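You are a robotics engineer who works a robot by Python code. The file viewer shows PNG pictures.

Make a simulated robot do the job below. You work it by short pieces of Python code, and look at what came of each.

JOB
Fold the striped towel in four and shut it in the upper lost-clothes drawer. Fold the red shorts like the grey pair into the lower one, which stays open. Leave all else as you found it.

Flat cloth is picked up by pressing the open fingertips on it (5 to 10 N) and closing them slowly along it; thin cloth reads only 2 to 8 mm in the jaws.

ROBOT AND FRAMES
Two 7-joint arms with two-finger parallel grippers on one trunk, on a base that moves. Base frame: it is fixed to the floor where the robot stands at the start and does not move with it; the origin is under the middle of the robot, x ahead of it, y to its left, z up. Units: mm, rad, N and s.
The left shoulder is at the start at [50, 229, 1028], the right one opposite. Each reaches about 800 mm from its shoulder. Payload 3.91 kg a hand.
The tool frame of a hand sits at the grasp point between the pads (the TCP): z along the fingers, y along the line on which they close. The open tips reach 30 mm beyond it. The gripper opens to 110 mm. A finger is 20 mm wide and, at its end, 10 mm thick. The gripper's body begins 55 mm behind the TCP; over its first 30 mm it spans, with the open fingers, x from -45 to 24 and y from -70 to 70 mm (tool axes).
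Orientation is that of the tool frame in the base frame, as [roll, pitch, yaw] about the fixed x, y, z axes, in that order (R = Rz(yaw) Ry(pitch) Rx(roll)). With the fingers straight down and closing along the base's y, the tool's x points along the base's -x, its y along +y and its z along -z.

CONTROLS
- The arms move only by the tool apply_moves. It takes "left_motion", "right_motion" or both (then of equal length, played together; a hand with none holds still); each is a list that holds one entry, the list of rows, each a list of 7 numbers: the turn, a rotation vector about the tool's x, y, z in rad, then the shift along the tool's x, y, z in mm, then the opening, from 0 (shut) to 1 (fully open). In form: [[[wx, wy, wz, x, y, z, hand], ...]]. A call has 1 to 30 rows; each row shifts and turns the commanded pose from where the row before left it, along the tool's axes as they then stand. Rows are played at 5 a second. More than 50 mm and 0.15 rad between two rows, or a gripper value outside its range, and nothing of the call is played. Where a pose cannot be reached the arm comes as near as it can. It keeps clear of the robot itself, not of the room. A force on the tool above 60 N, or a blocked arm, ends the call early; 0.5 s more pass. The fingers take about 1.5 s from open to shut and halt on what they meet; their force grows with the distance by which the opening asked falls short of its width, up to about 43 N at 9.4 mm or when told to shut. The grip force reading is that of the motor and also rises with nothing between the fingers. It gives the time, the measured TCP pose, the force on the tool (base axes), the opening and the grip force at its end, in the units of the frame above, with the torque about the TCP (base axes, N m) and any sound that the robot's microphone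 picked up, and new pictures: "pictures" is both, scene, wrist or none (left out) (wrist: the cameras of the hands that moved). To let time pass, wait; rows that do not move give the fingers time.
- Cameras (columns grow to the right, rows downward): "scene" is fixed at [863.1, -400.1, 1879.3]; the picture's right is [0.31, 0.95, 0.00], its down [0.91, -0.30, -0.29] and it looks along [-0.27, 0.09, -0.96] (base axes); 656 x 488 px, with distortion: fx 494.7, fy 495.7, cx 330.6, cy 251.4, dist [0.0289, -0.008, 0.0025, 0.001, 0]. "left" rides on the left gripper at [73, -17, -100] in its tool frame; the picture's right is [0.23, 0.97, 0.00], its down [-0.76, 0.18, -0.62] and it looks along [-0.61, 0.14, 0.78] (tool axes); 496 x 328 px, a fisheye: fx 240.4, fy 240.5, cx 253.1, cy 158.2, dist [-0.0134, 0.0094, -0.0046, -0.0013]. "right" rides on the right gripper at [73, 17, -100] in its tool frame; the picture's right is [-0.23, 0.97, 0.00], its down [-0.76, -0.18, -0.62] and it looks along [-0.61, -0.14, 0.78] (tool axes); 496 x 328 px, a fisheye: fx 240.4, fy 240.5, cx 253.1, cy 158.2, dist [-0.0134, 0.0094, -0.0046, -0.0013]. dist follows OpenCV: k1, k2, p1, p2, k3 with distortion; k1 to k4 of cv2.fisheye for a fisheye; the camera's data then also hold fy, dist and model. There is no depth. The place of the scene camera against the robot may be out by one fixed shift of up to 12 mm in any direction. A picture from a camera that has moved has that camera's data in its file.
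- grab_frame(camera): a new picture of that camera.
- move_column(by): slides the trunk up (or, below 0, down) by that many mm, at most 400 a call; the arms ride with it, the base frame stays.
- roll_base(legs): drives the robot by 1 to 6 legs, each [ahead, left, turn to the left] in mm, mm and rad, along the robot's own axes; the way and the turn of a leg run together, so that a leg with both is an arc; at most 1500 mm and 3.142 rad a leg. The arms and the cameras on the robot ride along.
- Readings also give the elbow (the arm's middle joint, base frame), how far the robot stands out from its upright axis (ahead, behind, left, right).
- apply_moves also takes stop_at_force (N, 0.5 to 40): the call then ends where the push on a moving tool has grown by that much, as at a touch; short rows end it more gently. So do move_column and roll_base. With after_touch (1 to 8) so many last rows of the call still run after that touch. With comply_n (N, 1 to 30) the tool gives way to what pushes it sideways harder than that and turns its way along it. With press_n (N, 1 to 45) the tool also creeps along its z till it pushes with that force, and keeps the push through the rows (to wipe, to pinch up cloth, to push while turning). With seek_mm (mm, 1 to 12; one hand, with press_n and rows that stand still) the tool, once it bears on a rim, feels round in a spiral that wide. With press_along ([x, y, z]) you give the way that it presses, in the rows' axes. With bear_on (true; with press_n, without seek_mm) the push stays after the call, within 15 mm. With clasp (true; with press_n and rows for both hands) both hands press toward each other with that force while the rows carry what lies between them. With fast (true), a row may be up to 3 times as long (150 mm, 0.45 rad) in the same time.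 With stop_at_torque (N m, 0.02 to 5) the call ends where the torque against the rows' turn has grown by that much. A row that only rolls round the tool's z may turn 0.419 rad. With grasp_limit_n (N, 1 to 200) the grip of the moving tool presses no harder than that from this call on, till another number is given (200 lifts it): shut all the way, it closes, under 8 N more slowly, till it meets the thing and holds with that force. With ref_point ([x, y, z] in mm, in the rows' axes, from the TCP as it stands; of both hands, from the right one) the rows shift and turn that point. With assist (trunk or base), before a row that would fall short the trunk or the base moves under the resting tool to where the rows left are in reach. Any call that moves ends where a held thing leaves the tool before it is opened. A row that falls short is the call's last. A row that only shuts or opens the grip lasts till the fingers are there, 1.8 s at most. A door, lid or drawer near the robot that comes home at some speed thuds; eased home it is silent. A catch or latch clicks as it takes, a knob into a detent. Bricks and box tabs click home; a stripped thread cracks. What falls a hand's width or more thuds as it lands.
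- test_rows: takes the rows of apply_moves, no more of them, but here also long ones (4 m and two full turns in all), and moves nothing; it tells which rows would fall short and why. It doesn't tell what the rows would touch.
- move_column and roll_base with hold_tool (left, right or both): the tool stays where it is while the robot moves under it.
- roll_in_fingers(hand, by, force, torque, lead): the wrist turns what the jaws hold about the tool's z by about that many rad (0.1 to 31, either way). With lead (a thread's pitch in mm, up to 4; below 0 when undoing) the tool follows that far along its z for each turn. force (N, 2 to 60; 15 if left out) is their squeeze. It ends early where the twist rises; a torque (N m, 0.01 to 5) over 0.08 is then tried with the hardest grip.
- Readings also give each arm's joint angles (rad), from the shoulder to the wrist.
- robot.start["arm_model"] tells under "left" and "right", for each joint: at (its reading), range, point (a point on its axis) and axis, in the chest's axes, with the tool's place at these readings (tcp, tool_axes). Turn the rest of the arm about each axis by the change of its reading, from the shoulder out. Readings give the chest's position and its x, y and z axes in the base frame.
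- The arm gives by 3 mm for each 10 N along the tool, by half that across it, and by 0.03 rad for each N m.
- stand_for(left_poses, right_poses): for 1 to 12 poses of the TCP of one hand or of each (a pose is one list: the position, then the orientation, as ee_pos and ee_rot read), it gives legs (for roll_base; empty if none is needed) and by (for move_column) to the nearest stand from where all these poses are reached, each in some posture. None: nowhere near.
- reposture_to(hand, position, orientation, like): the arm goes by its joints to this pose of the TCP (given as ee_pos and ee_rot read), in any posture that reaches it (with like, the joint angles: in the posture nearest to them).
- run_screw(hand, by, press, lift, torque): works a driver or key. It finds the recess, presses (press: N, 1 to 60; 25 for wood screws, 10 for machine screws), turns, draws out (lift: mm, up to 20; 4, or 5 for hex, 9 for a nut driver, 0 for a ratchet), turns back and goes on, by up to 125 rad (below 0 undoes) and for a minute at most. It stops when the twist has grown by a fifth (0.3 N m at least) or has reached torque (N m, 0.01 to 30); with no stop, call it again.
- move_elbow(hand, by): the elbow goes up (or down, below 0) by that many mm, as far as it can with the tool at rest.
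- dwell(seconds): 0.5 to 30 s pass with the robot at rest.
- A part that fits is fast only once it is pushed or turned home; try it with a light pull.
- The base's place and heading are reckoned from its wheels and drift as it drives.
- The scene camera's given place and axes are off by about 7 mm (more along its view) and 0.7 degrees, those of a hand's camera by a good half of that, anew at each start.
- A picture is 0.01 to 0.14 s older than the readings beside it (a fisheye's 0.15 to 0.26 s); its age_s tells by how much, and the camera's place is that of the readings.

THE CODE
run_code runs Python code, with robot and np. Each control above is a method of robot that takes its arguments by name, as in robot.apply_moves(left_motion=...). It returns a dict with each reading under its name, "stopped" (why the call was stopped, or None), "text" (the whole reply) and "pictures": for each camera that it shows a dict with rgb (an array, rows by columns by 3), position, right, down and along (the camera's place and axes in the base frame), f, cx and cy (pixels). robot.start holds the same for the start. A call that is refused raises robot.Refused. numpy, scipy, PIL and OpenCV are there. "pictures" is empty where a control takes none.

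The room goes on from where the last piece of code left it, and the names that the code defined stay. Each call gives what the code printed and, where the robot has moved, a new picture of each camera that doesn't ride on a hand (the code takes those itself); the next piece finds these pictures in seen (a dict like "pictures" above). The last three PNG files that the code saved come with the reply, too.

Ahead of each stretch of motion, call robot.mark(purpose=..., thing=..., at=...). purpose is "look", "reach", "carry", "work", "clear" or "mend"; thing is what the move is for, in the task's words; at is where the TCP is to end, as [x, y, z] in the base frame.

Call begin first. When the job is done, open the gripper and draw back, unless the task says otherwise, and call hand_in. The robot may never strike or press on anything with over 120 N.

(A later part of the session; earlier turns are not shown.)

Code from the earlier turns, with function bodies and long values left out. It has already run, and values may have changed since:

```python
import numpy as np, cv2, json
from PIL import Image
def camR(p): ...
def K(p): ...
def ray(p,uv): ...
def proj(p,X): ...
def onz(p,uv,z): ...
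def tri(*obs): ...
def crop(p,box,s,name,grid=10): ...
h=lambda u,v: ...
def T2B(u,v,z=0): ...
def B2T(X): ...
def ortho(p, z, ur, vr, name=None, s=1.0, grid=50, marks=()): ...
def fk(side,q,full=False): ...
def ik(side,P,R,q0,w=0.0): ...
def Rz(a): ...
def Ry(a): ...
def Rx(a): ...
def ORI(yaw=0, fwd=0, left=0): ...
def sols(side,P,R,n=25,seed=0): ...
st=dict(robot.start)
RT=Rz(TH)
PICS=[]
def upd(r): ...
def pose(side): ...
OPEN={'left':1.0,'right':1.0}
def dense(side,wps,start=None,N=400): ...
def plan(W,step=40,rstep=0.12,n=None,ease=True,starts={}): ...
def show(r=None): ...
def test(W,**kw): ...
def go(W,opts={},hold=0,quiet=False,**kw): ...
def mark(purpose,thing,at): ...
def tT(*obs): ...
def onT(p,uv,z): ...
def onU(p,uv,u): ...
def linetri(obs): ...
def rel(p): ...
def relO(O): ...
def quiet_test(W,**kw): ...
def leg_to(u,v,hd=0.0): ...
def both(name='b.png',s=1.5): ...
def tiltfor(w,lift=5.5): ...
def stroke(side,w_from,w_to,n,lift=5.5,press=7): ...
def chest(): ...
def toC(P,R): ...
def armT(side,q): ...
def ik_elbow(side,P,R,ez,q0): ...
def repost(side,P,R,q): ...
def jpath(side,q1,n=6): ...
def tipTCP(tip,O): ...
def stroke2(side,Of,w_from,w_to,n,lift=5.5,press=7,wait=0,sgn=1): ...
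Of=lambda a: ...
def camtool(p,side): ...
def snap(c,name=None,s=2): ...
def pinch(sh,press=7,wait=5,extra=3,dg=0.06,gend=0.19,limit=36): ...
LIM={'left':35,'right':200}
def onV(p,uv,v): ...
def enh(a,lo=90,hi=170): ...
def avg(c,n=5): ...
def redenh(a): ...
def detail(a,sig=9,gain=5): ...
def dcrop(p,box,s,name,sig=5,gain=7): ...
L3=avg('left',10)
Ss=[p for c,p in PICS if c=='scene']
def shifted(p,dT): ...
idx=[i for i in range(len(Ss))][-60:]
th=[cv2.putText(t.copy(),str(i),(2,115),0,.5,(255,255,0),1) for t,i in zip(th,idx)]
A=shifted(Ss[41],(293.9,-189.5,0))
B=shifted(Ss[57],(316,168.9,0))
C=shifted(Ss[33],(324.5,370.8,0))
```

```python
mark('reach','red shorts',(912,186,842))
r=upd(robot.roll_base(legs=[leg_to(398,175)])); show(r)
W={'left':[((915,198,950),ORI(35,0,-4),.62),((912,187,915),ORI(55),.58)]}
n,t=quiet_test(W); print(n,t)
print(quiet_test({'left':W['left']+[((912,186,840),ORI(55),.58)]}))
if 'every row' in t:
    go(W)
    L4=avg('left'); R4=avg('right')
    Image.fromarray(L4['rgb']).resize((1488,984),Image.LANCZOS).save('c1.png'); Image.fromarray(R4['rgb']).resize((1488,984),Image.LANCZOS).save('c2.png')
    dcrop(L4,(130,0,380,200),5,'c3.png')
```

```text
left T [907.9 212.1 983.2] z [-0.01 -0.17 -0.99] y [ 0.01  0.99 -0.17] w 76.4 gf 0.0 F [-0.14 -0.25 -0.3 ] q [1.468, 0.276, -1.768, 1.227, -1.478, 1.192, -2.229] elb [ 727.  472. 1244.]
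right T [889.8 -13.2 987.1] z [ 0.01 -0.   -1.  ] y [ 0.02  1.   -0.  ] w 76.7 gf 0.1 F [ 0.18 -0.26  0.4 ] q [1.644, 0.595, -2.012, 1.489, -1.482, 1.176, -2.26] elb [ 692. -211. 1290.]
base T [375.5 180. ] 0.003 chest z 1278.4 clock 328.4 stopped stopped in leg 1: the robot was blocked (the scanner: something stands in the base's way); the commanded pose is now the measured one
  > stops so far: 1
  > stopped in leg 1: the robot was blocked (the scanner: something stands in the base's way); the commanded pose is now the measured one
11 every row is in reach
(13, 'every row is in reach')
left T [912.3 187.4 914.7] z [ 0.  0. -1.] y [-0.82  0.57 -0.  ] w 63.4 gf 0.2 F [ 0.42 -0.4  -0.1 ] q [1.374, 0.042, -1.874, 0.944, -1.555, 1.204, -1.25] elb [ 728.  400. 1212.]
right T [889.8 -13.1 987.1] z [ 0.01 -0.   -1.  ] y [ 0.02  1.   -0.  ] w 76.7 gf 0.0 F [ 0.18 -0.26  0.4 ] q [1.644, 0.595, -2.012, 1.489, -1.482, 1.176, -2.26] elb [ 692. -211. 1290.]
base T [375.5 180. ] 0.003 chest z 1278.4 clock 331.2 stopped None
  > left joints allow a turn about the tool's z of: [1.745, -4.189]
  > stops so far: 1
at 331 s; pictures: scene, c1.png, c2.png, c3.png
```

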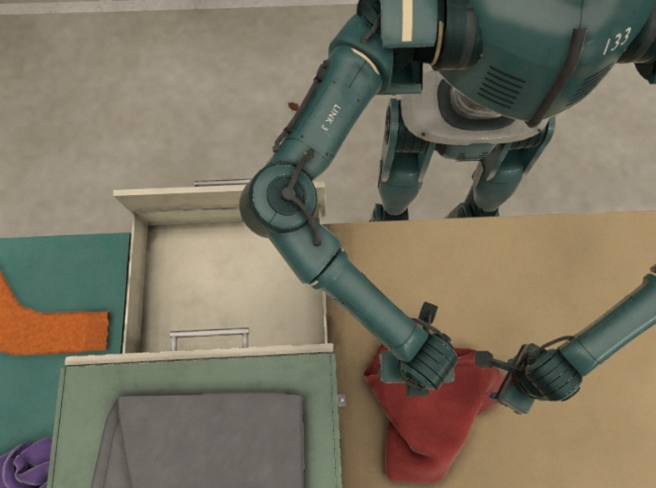

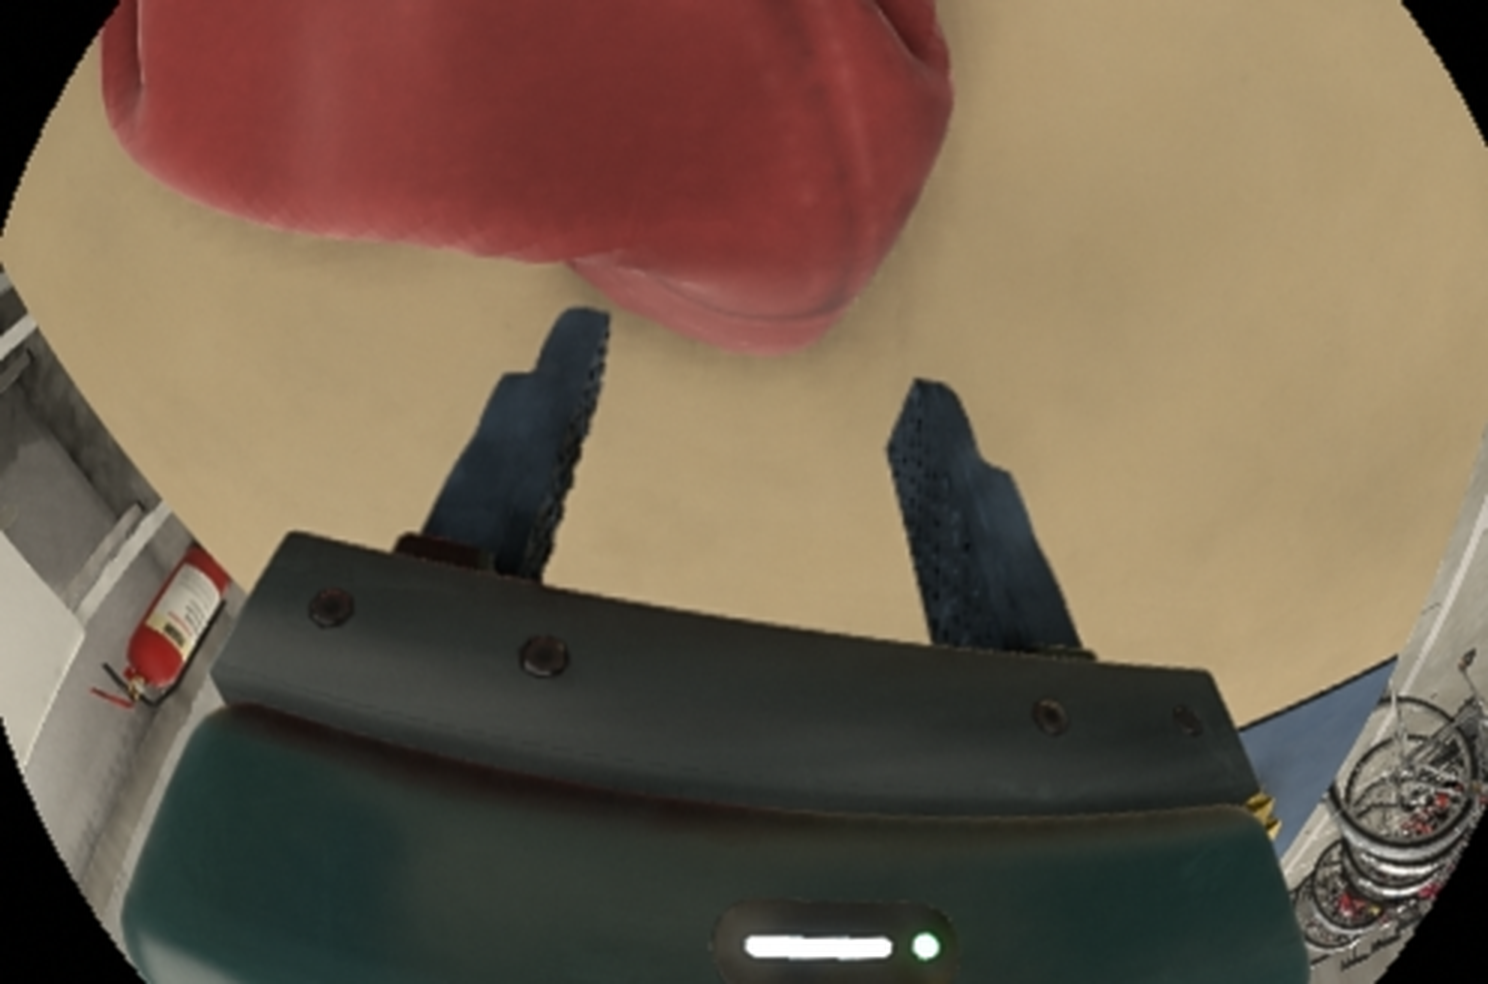

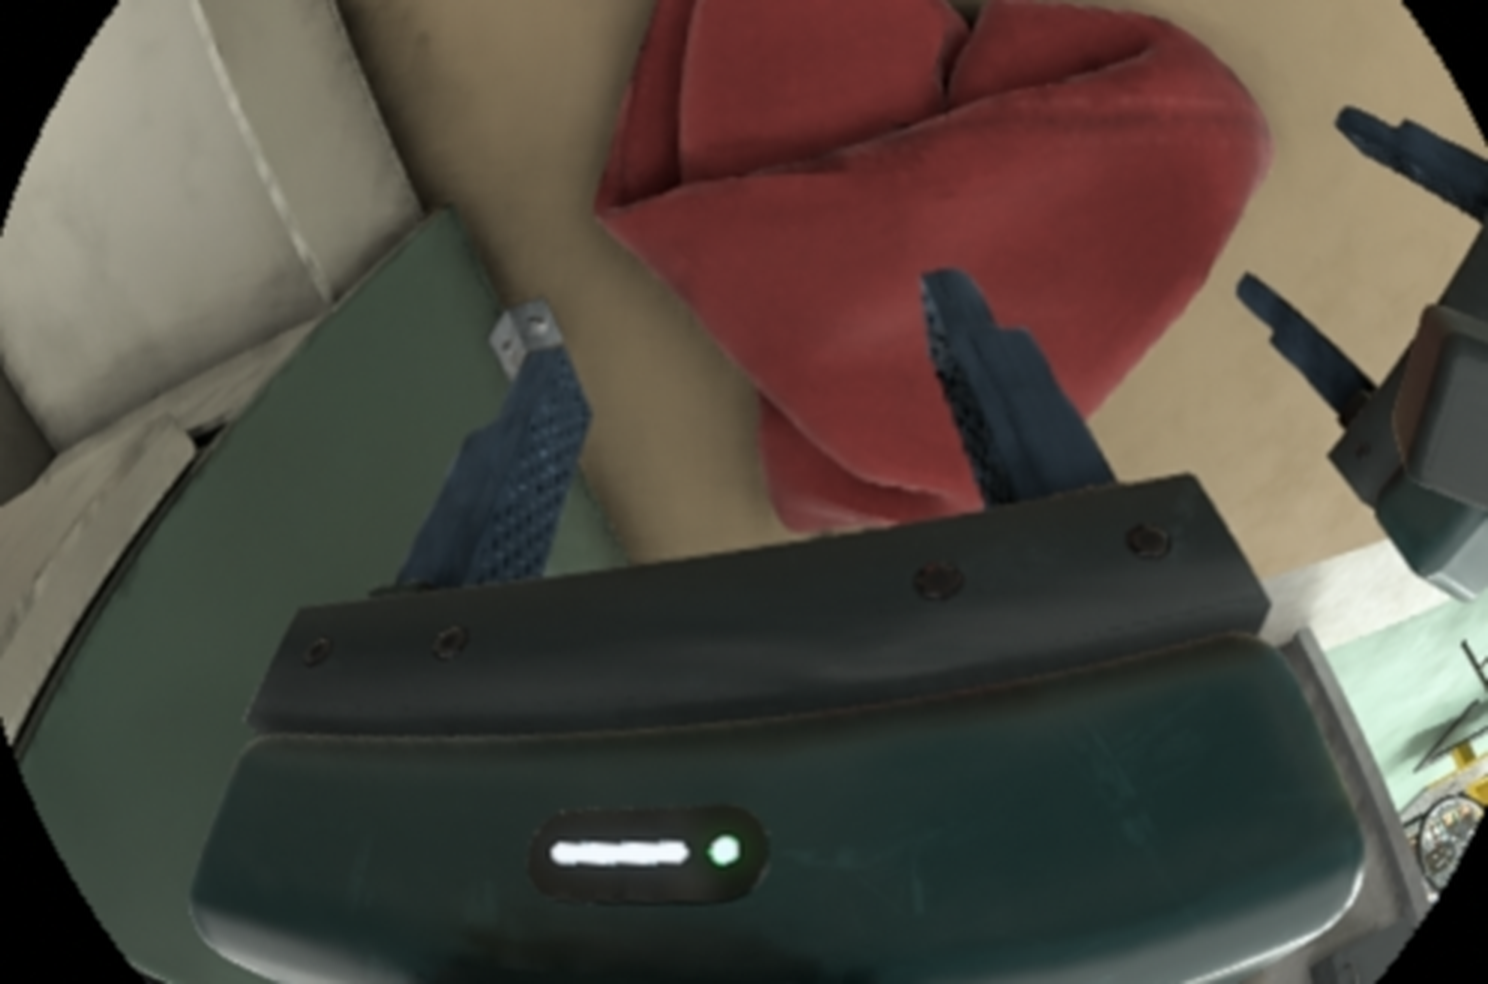

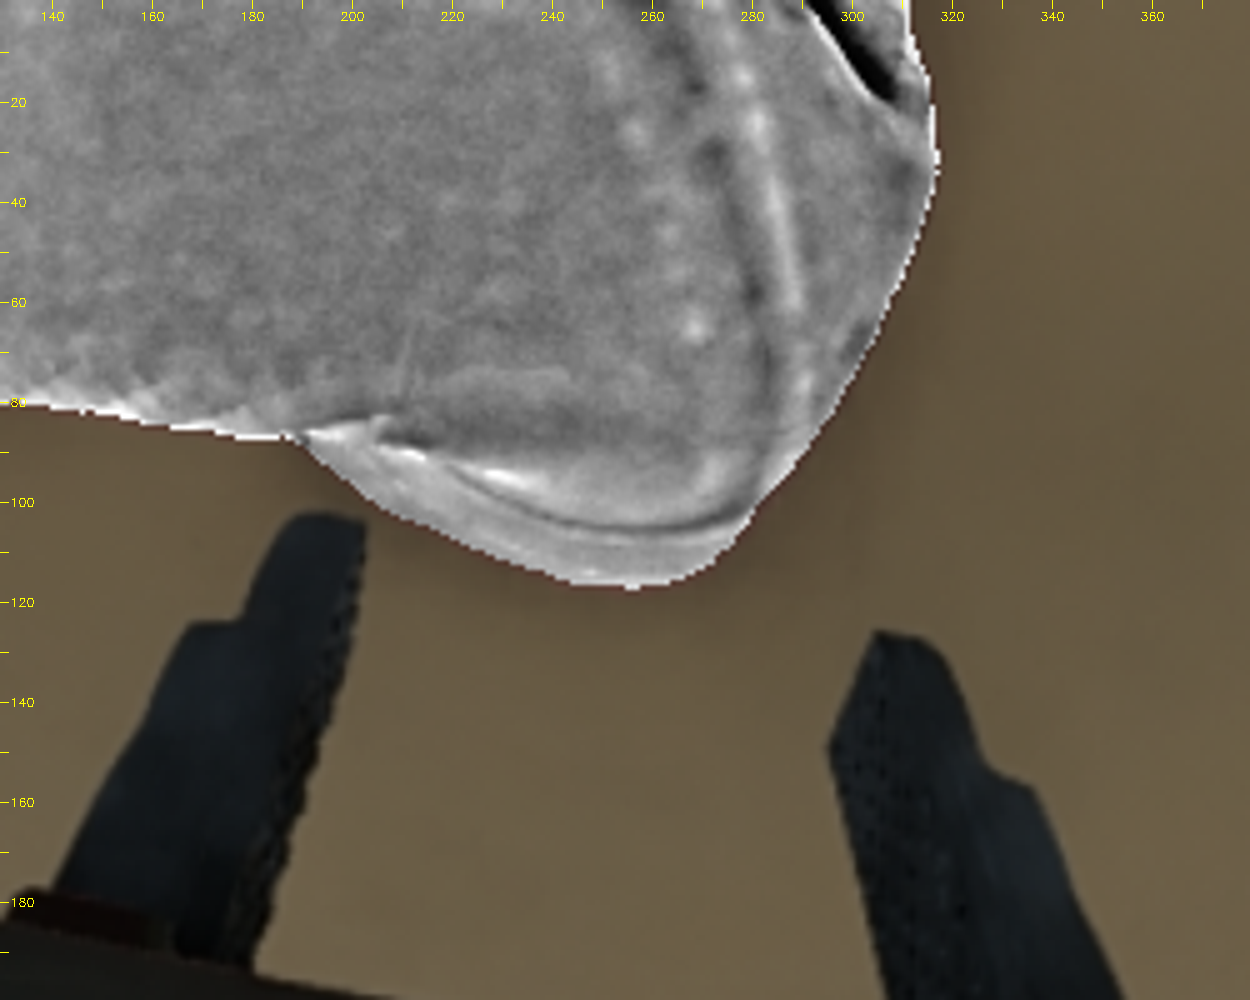

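```python
print(tT((L4,(280,101)),(L3,(240,112))),onT(L4,(280,101),840),onT(L4,(256,117),806))
r=go({'left':[((911,187,846),ORI(55),.58)]},step=20,opts={'stop_at_force':5})
L5=avg('left',3); R5=avg('right',3)
Image.fromarray(L5['rgb']).resize((1488,984),Image.LANCZOS).save('c1.png'); dcrop(L5,(130,0,380,200),5,'c3.png')
```

```text
(array([891.4, 188.8, 858.2]), [0.4, 0.4]) [892.8 197.8 840. ] [922.3 222.  806. ]
left T [910.3 186.4 847.7] z [-0. -0. -1.] y [-0.82  0.58  0.  ] w 63.5 gf 0.1 F [ 0.59 -0.26  2.9 ] q [1.229, -0.052, -1.894, 0.716, -1.574, 1.119, -1.36] elb [ 714.  371. 1169.]
right T [889.6 -13.3 987.2] z [ 0.01 -0.   -1.  ] y [ 0.02  1.   -0.  ] w 76.7 gf 0.0 F [ 0.1  -0.39  0.4 ] q [1.644, 0.595, -2.012, 1.489, -1.482, 1.176, -2.26] elb [ 692. -211. 1290.]
base T [375.5 180. ] 0.003 chest z 1278.4 clock 334.3 stopped None
  > left joints allow a turn about the tool's z of: [1.571, -4.363]
  > stops so far: 1
at 334 s; pictures: scene, c1.png, c3.png
```

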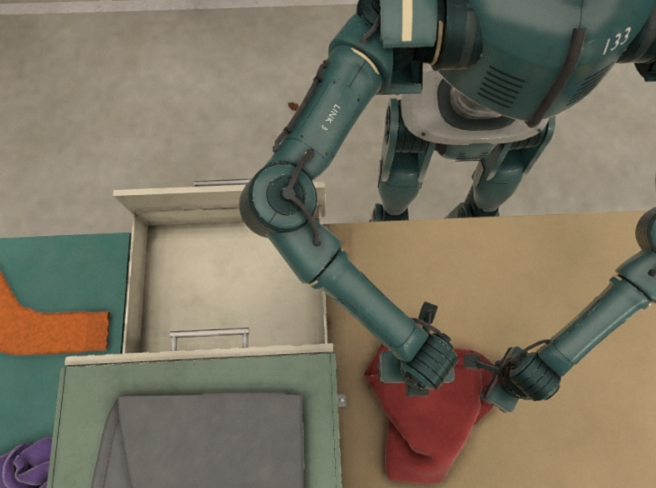

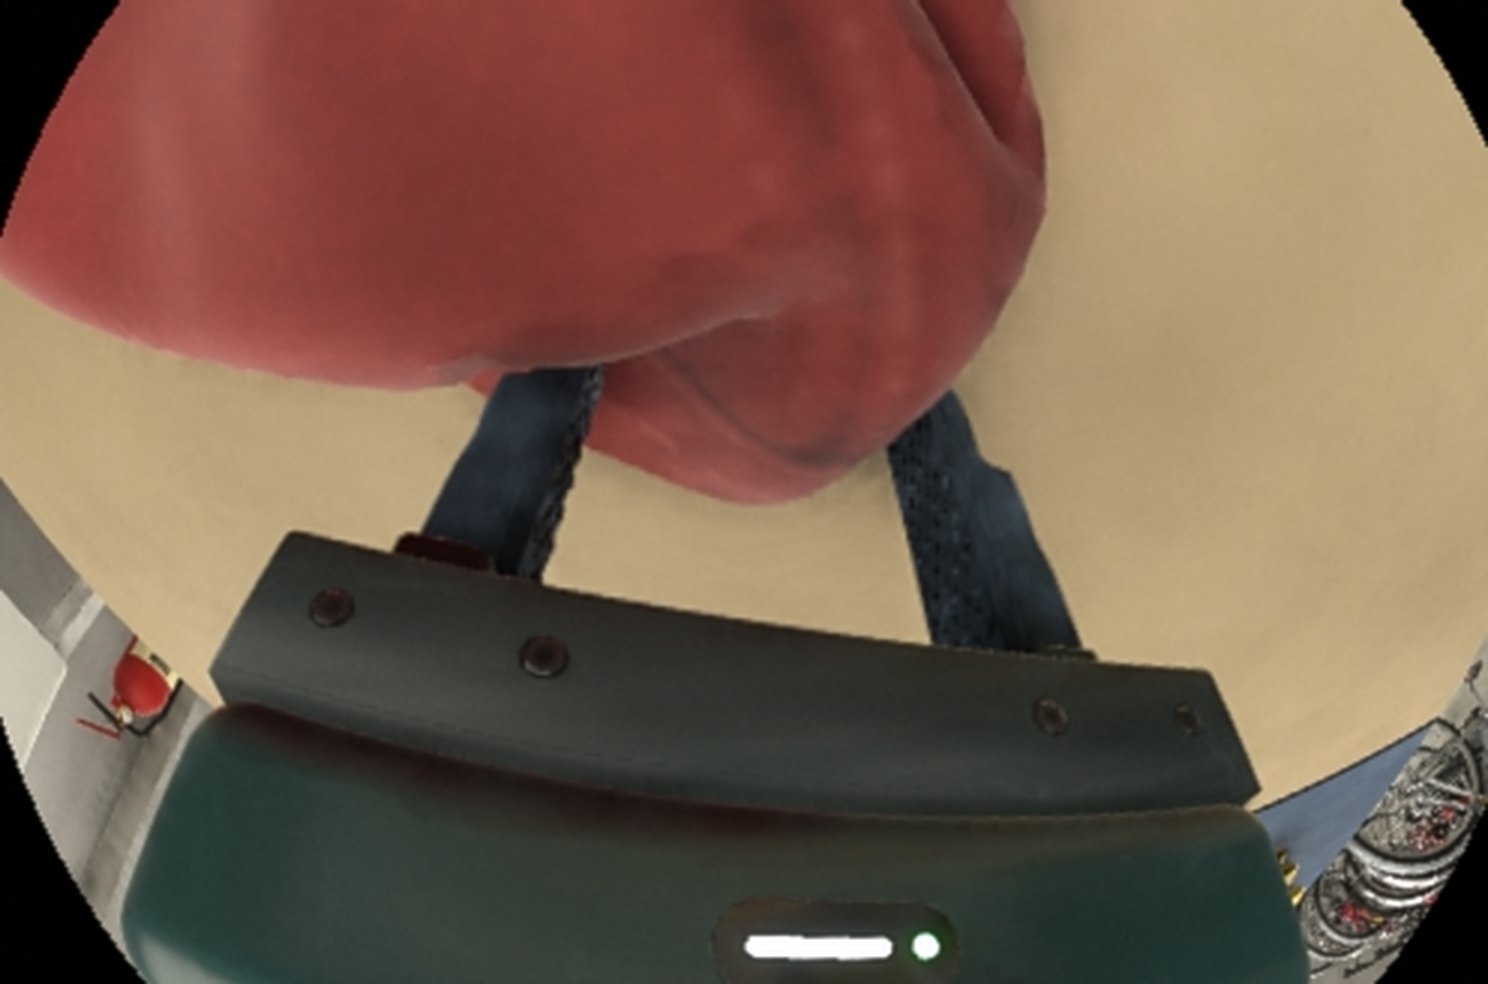

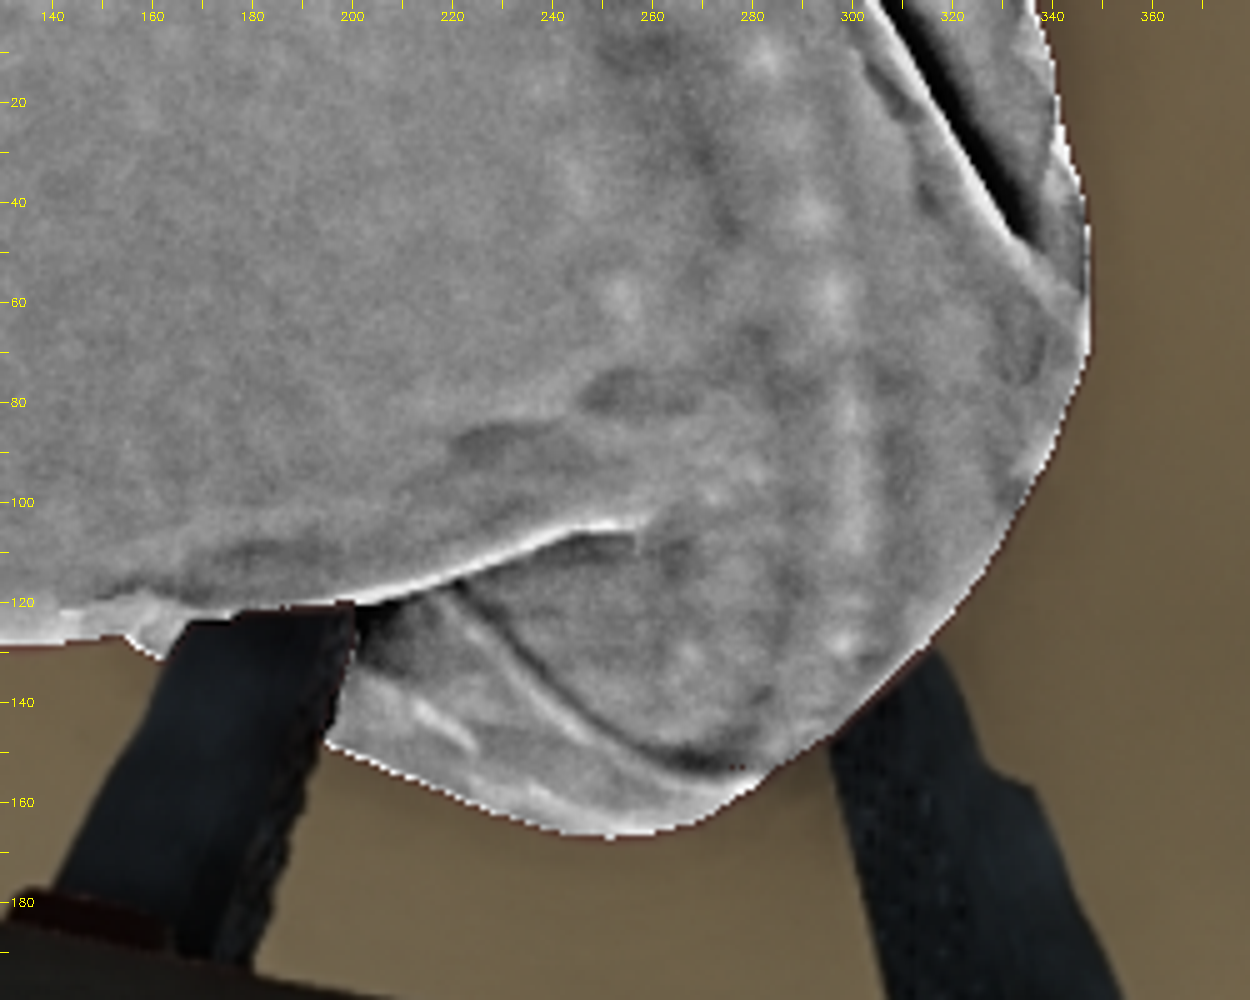

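```python
def shut(sh,dg=0.06,gend=0.19,extra=3):
    M={}; n=max(1,int(np.floor(min((OPEN[s_]-gend)/dg for s_ in sh))))
    for s_,d in sh.items():
        P,R=pose(s_); g0=OPEN[s_]; dl=R.T@np.array(d,float)
        gs=[g0+(gend-g0)*(i+1)/n for i in range(n)]+[0.0]; rows=[]; gp=g0
        for g in gs:
            f=(gp-max(g,0.06))/(g0-0.06); gp=g
            rows.append([0,0,0,float(dl[0]*f),float(dl[1]*f),float(dl[2]*f),float(g)])
        M[s_+'_motion']=[rows+[[0,0,0,0,0,0,0]]*extra]; OPEN[s_]=0
    r=upd(robot.apply_moves(**M))
    for s_ in sh:
        if st[s_+'_grip_force']<25:
            print('firming',s_,st[s_+'_grip_width'],st[s_+'_grip_force'])
            LIM[s_]=35 if LIM[s_]!=35 else 37
            r=upd(robot.apply_moves(**{s_+'_motion':[[[0]*7]*2]},grasp_limit_n=LIM[s_]))
    show(r); return r
shut({'left':(-17,12,4)})
L5=avg('left',3); R5=avg('right',3)
Image.fromarray(L5['rgb']).resize((1488,984),Image.LANCZOS).save('c1.png'); Image.fromarray(R5['rgb']).resize((992,656),Image.LANCZOS).save('c2.png')
```

```text
left T [894.1 197.6 851.3] z [-0. -0. -1.] y [-0.82  0.57  0.  ] w 8.5 gf 31.6 F [ 1.14 -1.14  1.2 ] q [1.26, 0.042, -1.915, 0.906, -1.604, 1.103, -1.257] elb [ 718.  400. 1177.]
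right T [889.8 -13.3 987.1] z [ 0.01 -0.   -1.  ] y [ 0.02  1.   -0.  ] w 76.7 gf 0.0 F [ 0.08 -0.29  0.4 ] q [1.644, 0.595, -2.012, 1.489, -1.482, 1.176, -2.26] elb [ 692. -211. 1290.]
base T [375.5 180. ] 0.003 chest z 1278.4 clock 336.8 stopped None
  > left joints allow a turn about the tool's z of: [1.745, -4.189]
  > stops so far: 1
at 338 s; pictures: scene, c1.png, c2.png
```

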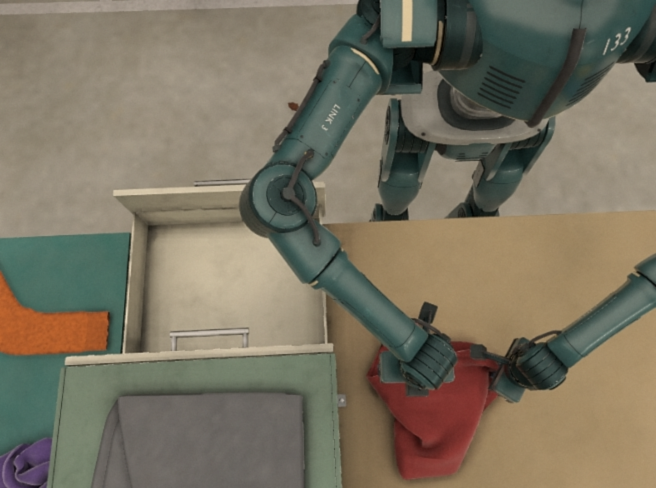

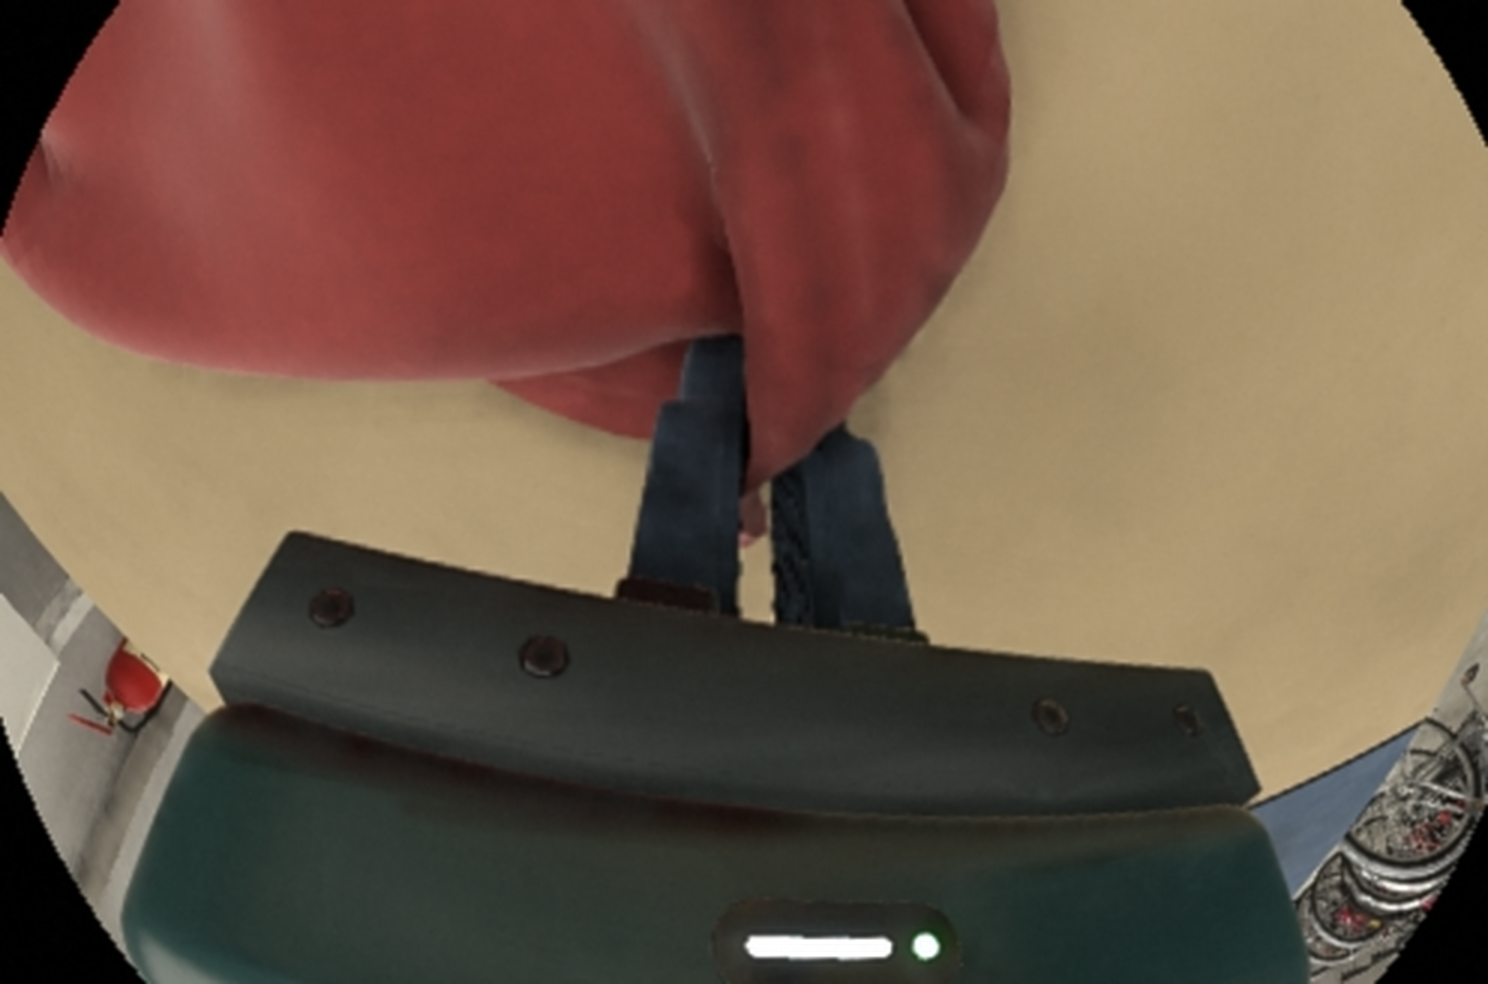

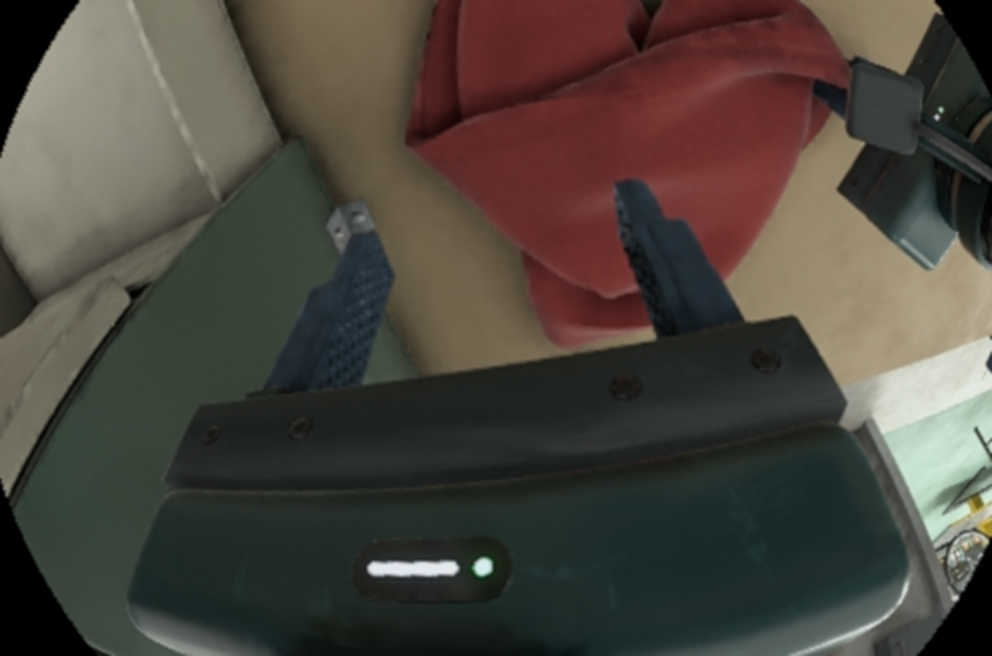

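```python
W={'left':[((885,205,940),ORI(62),0),((850,230,1050),ORI(75),0),((820,260,1130),ORI(85),0)],
   'right':[((850,-25,995),ORI(3,3,5),.7),((780,-40,1010),ORI(10,8,15),.7),((730,-30,1020),ORI(15,12,25),.7)]}
n,t=quiet_test(W,step=30); print(n,t)
if 'every row' in t:
    mark('work','red shorts',(820,260,1130))
    go(W,step=30,hold=2)
    L5=avg('left',3); R5=avg('right',3); sc=avg('scene',3)
    Image.fromarray(L5['rgb']).resize((992,656),Image.LANCZOS).save('c1.png'); Image.fromarray(R5['rgb']).resize((1488,984),Image.LANCZOS).save('c2.png'); crop(sc,(350,200,656,488),4,'c3.png')
```

```text
13 every row is in reach
left T [ 818.9  260.  1129.5] z [ 0.    0.01 -1.  ] y [-1.    0.09 -0.  ] w 8.0 gf 33.0 F [ 0.36 -0.94 -2.3 ] q [1.826, 0.487, -1.761, 1.751, -1.367, 1.47, -0.433] elb [ 700.  534. 1347.]
right T [ 729.7  -30.3 1019.7] z [ 0.21  0.41 -0.89] y [-0.25  0.9   0.36] w 76.7 gf 0.1 F [0.92 0.04 1.1 ] q [1.682, 1.29, -2.058, 2.302, -1.772, 0.789, -2.33] elb [ 529. -345. 1281.]
base T [375.5 180. ] 0.003 chest z 1279.1 clock 340.6 stopped None
  > left joints allow a turn about the tool's z of: [2.443, -3.84]
  > right joints allow a turn about the tool's z of: [5.236, -0.698]
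  > stops so far: 1
at 341 s; pictures: scene, c1.png, c2.png, c3.png
```

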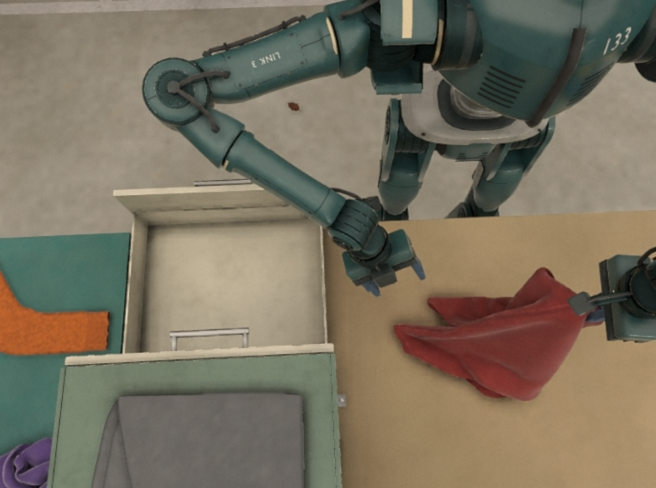

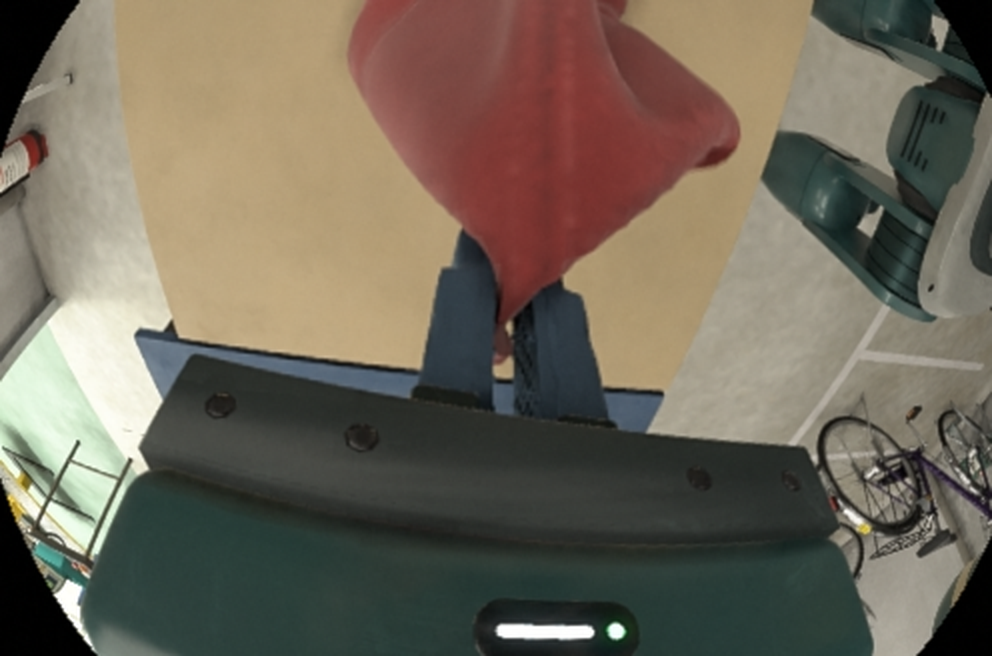

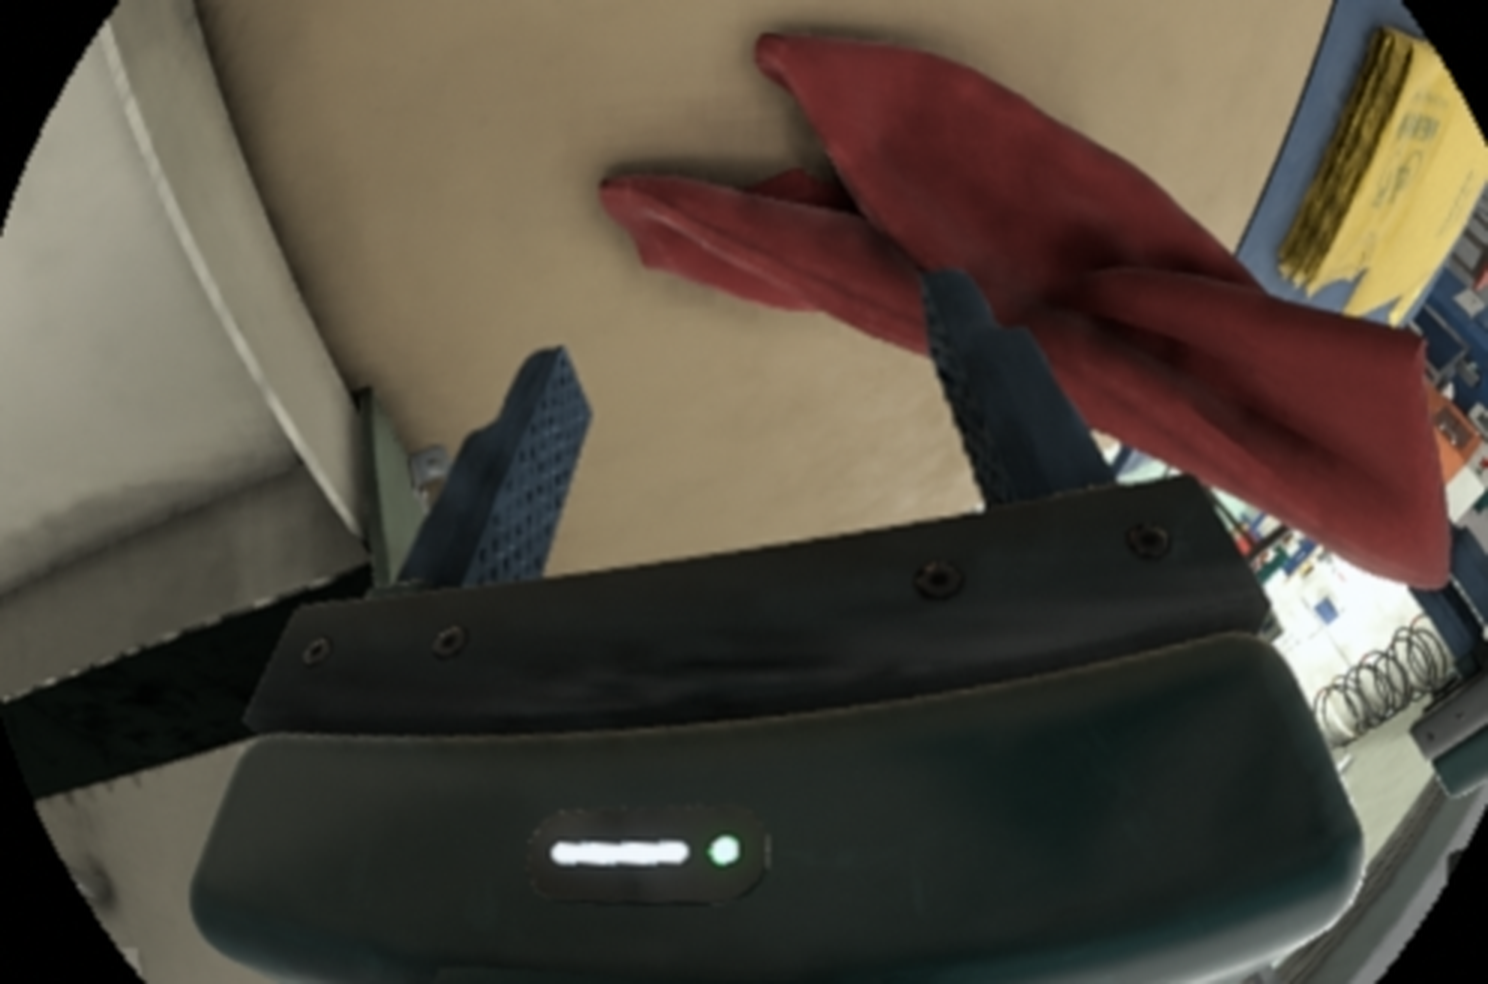

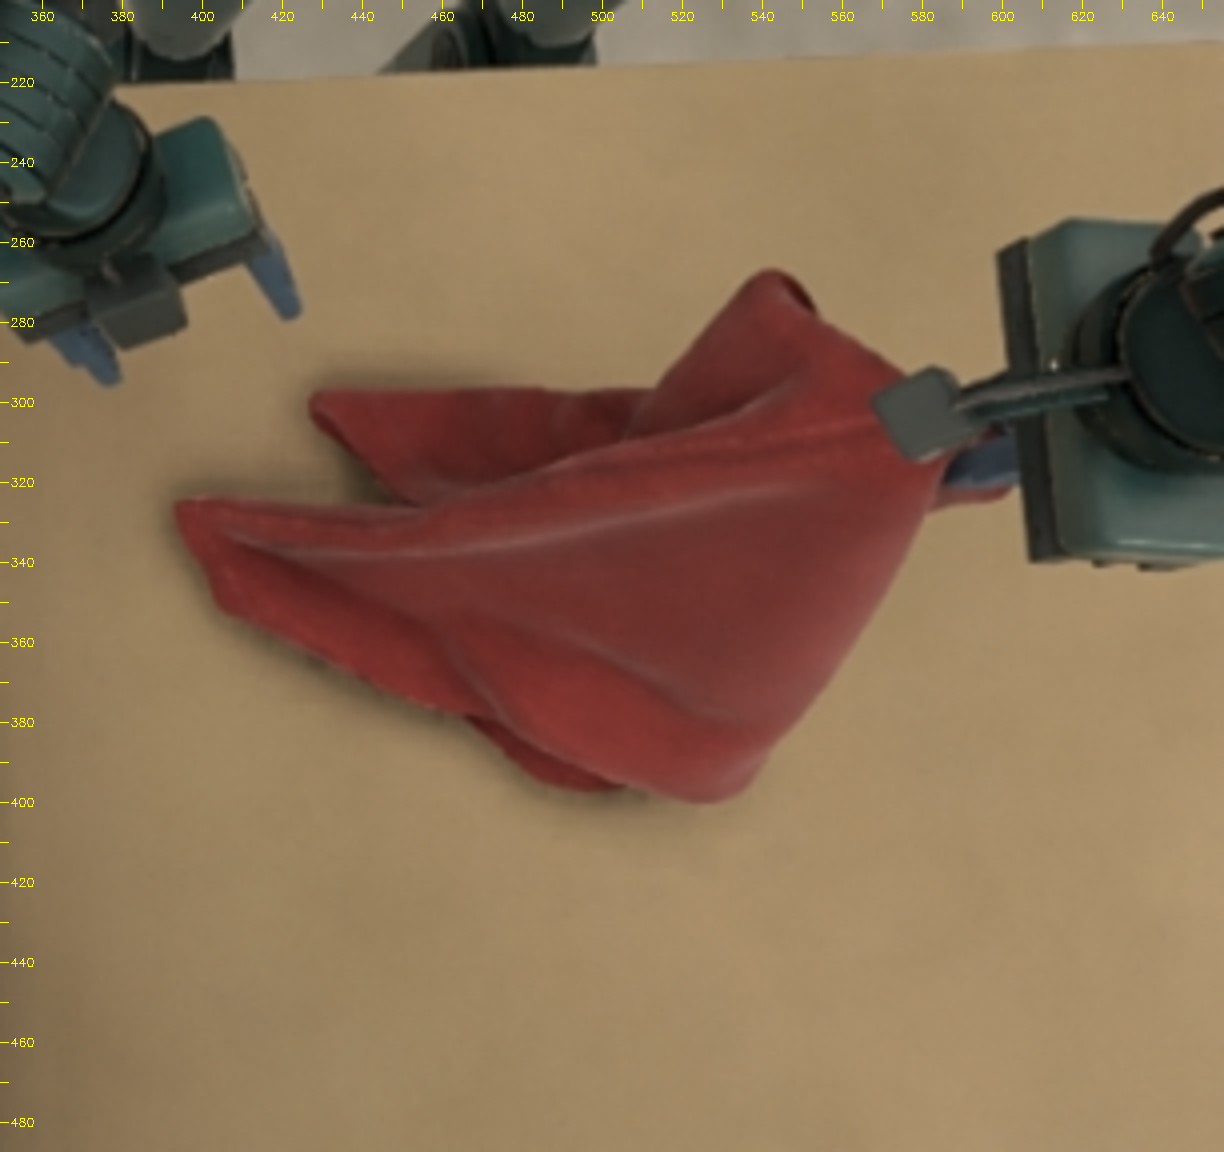

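```python
R5=avg('right',8); SC5=avg('scene',8); L5=avg('left',5)
dcrop(R5,(190,0,496,205),5,'c1.png'); dcrop(SC5,(385,255,615,410),6,'c2.png',sig=4)
print('far inner hem',tT((R5,(200.5,62)),(SC5,(394,325))),'near inner hem',tT((R5,(253,15)),(SC5,(427,301))),'near fold',tT((R5,(474,114)),(SC5,(542,267))))
print('far hem 2',tT((R5,(215,88)),(SC5,(405,352))))
```

```text
far inner hem (array([788.5, -12.1, 809.1]), [3.7, 3.7]) near inner hem (array([736.3,  66.8, 799.7]), [4.5, 4.5]) near fold (array([ 736.3,  209.4, 1063.6]), [1.8, 1.8])
far hem 2 (array([845.2,   8.2, 796.8]), [3.8, 3.8])
at 341 s; pictures: c1.png, c2.png
```

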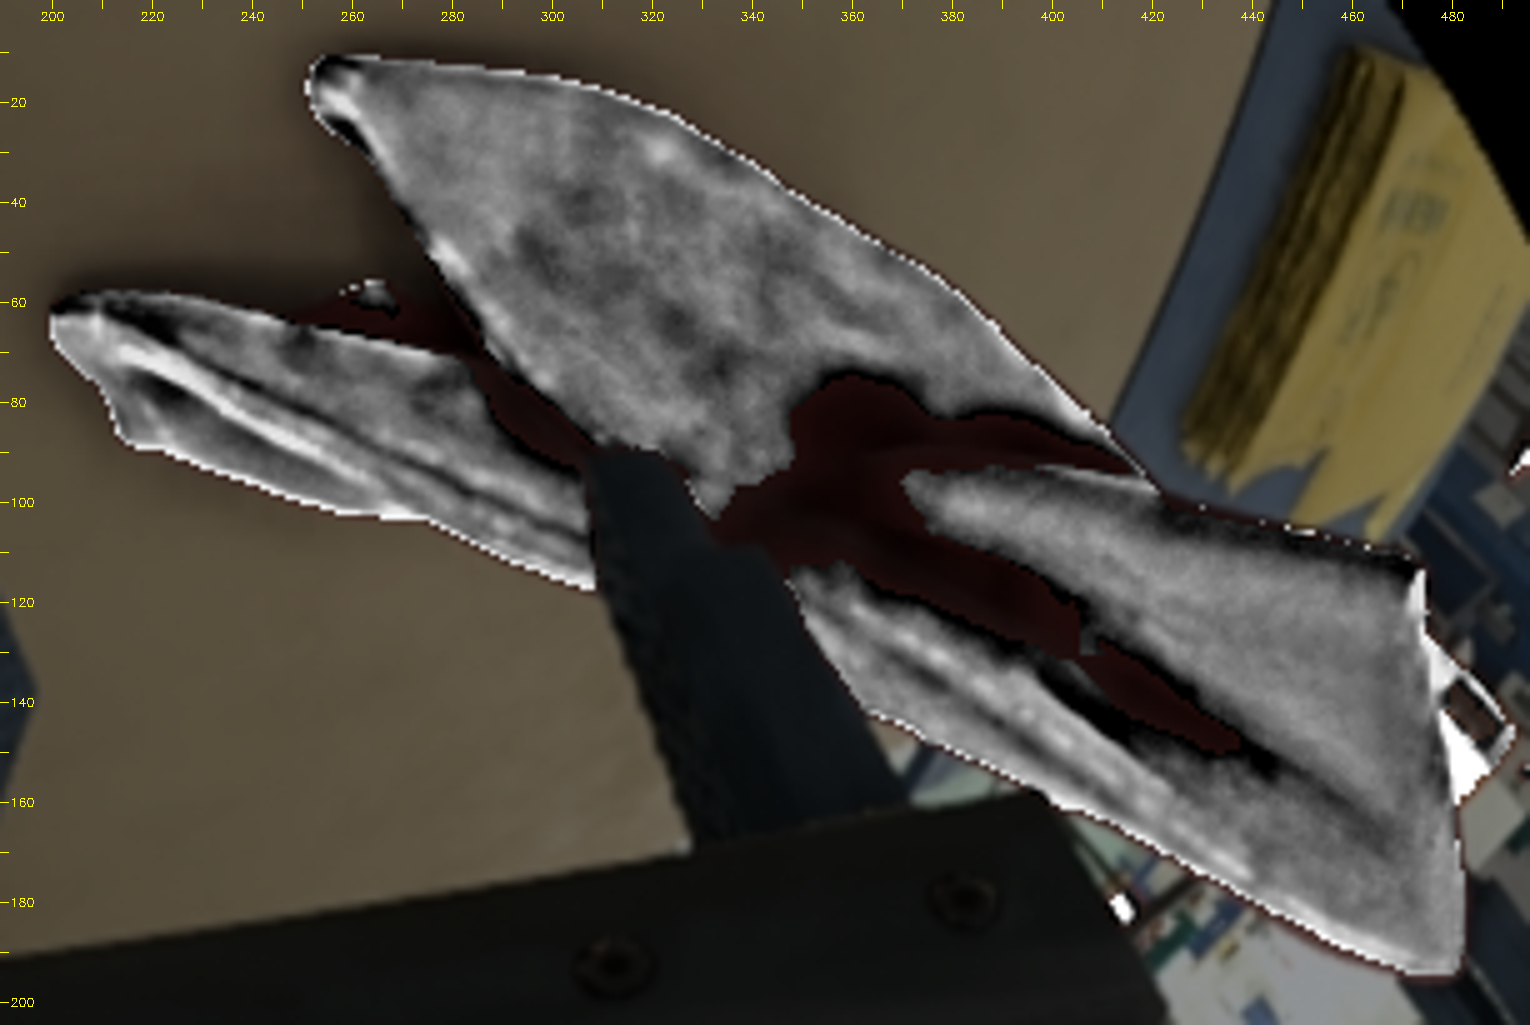

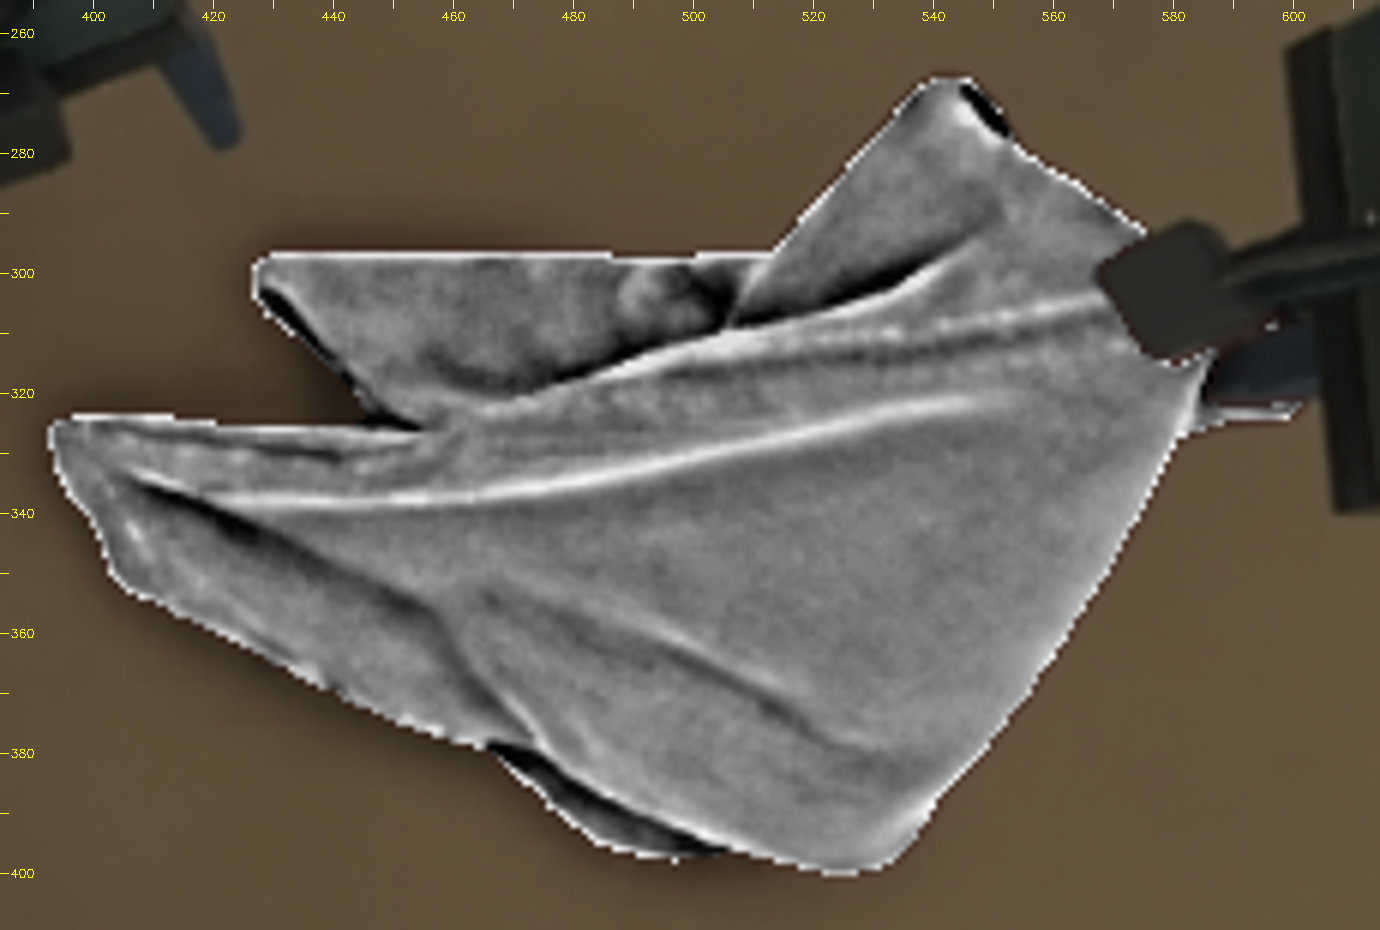

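```python
W={'left':[((805,265,1250),ORI(88),0),((790,270,1370),ORI(90),0)],
   'right':[((740,-10,1010),ORI(20,10,35),.85),((745,10,1000),ORI(20,8,45),1.0)]}
n,t=quiet_test(W,step=30); print(n,t)
if 'every row' in t:
    mark('work','red shorts',(790,270,1370))
    go(W,step=30,hold=3)
    L6=avg('left',3); R6=avg('right',6); SC6=avg('scene',6)
    Image.fromarray(L6['rgb']).resize((992,656),Image.LANCZOS).save('c1.png'); Image.fromarray(R6['rgb']).resize((1488,984),Image.LANCZOS).save('c2.png'); crop(SC6,(350,170,656,450),4,'c3.png')
```

```text
11 every row is in reach
left T [ 790.7  271.1 1370.2] z [-0.  0. -1.] y [-1.  0.  0.] w 7.9 gf 32.8 F [ 0.06 -0.61 -2.7 ] q [2.271, 0.431, -1.635, 1.459, -0.948, 1.859, -0.471] elb [ 647.  517. 1464.]
right T [744.8  10.  999.7] z [ 0.14  0.7  -0.7 ] y [-0.34  0.7   0.63] w 108.0 gf 0.2 F [ 1.29 -0.17  1.6 ] q [1.478, 1.216, -1.995, 2.112, -1.234, 0.494, -2.936] elb [ 550. -337. 1259.]
base T [375.5 180. ] 0.003 chest z 1278.6 clock 344.3 stopped None
  > left joints allow a turn about the tool's z of: [2.618, -4.014]
  > right joints allow a turn about the tool's z of: [6.283, 0.0]
  > stops so far: 1
at 348 s; pictures: scene, c1.png, c2.png, c3.png
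```

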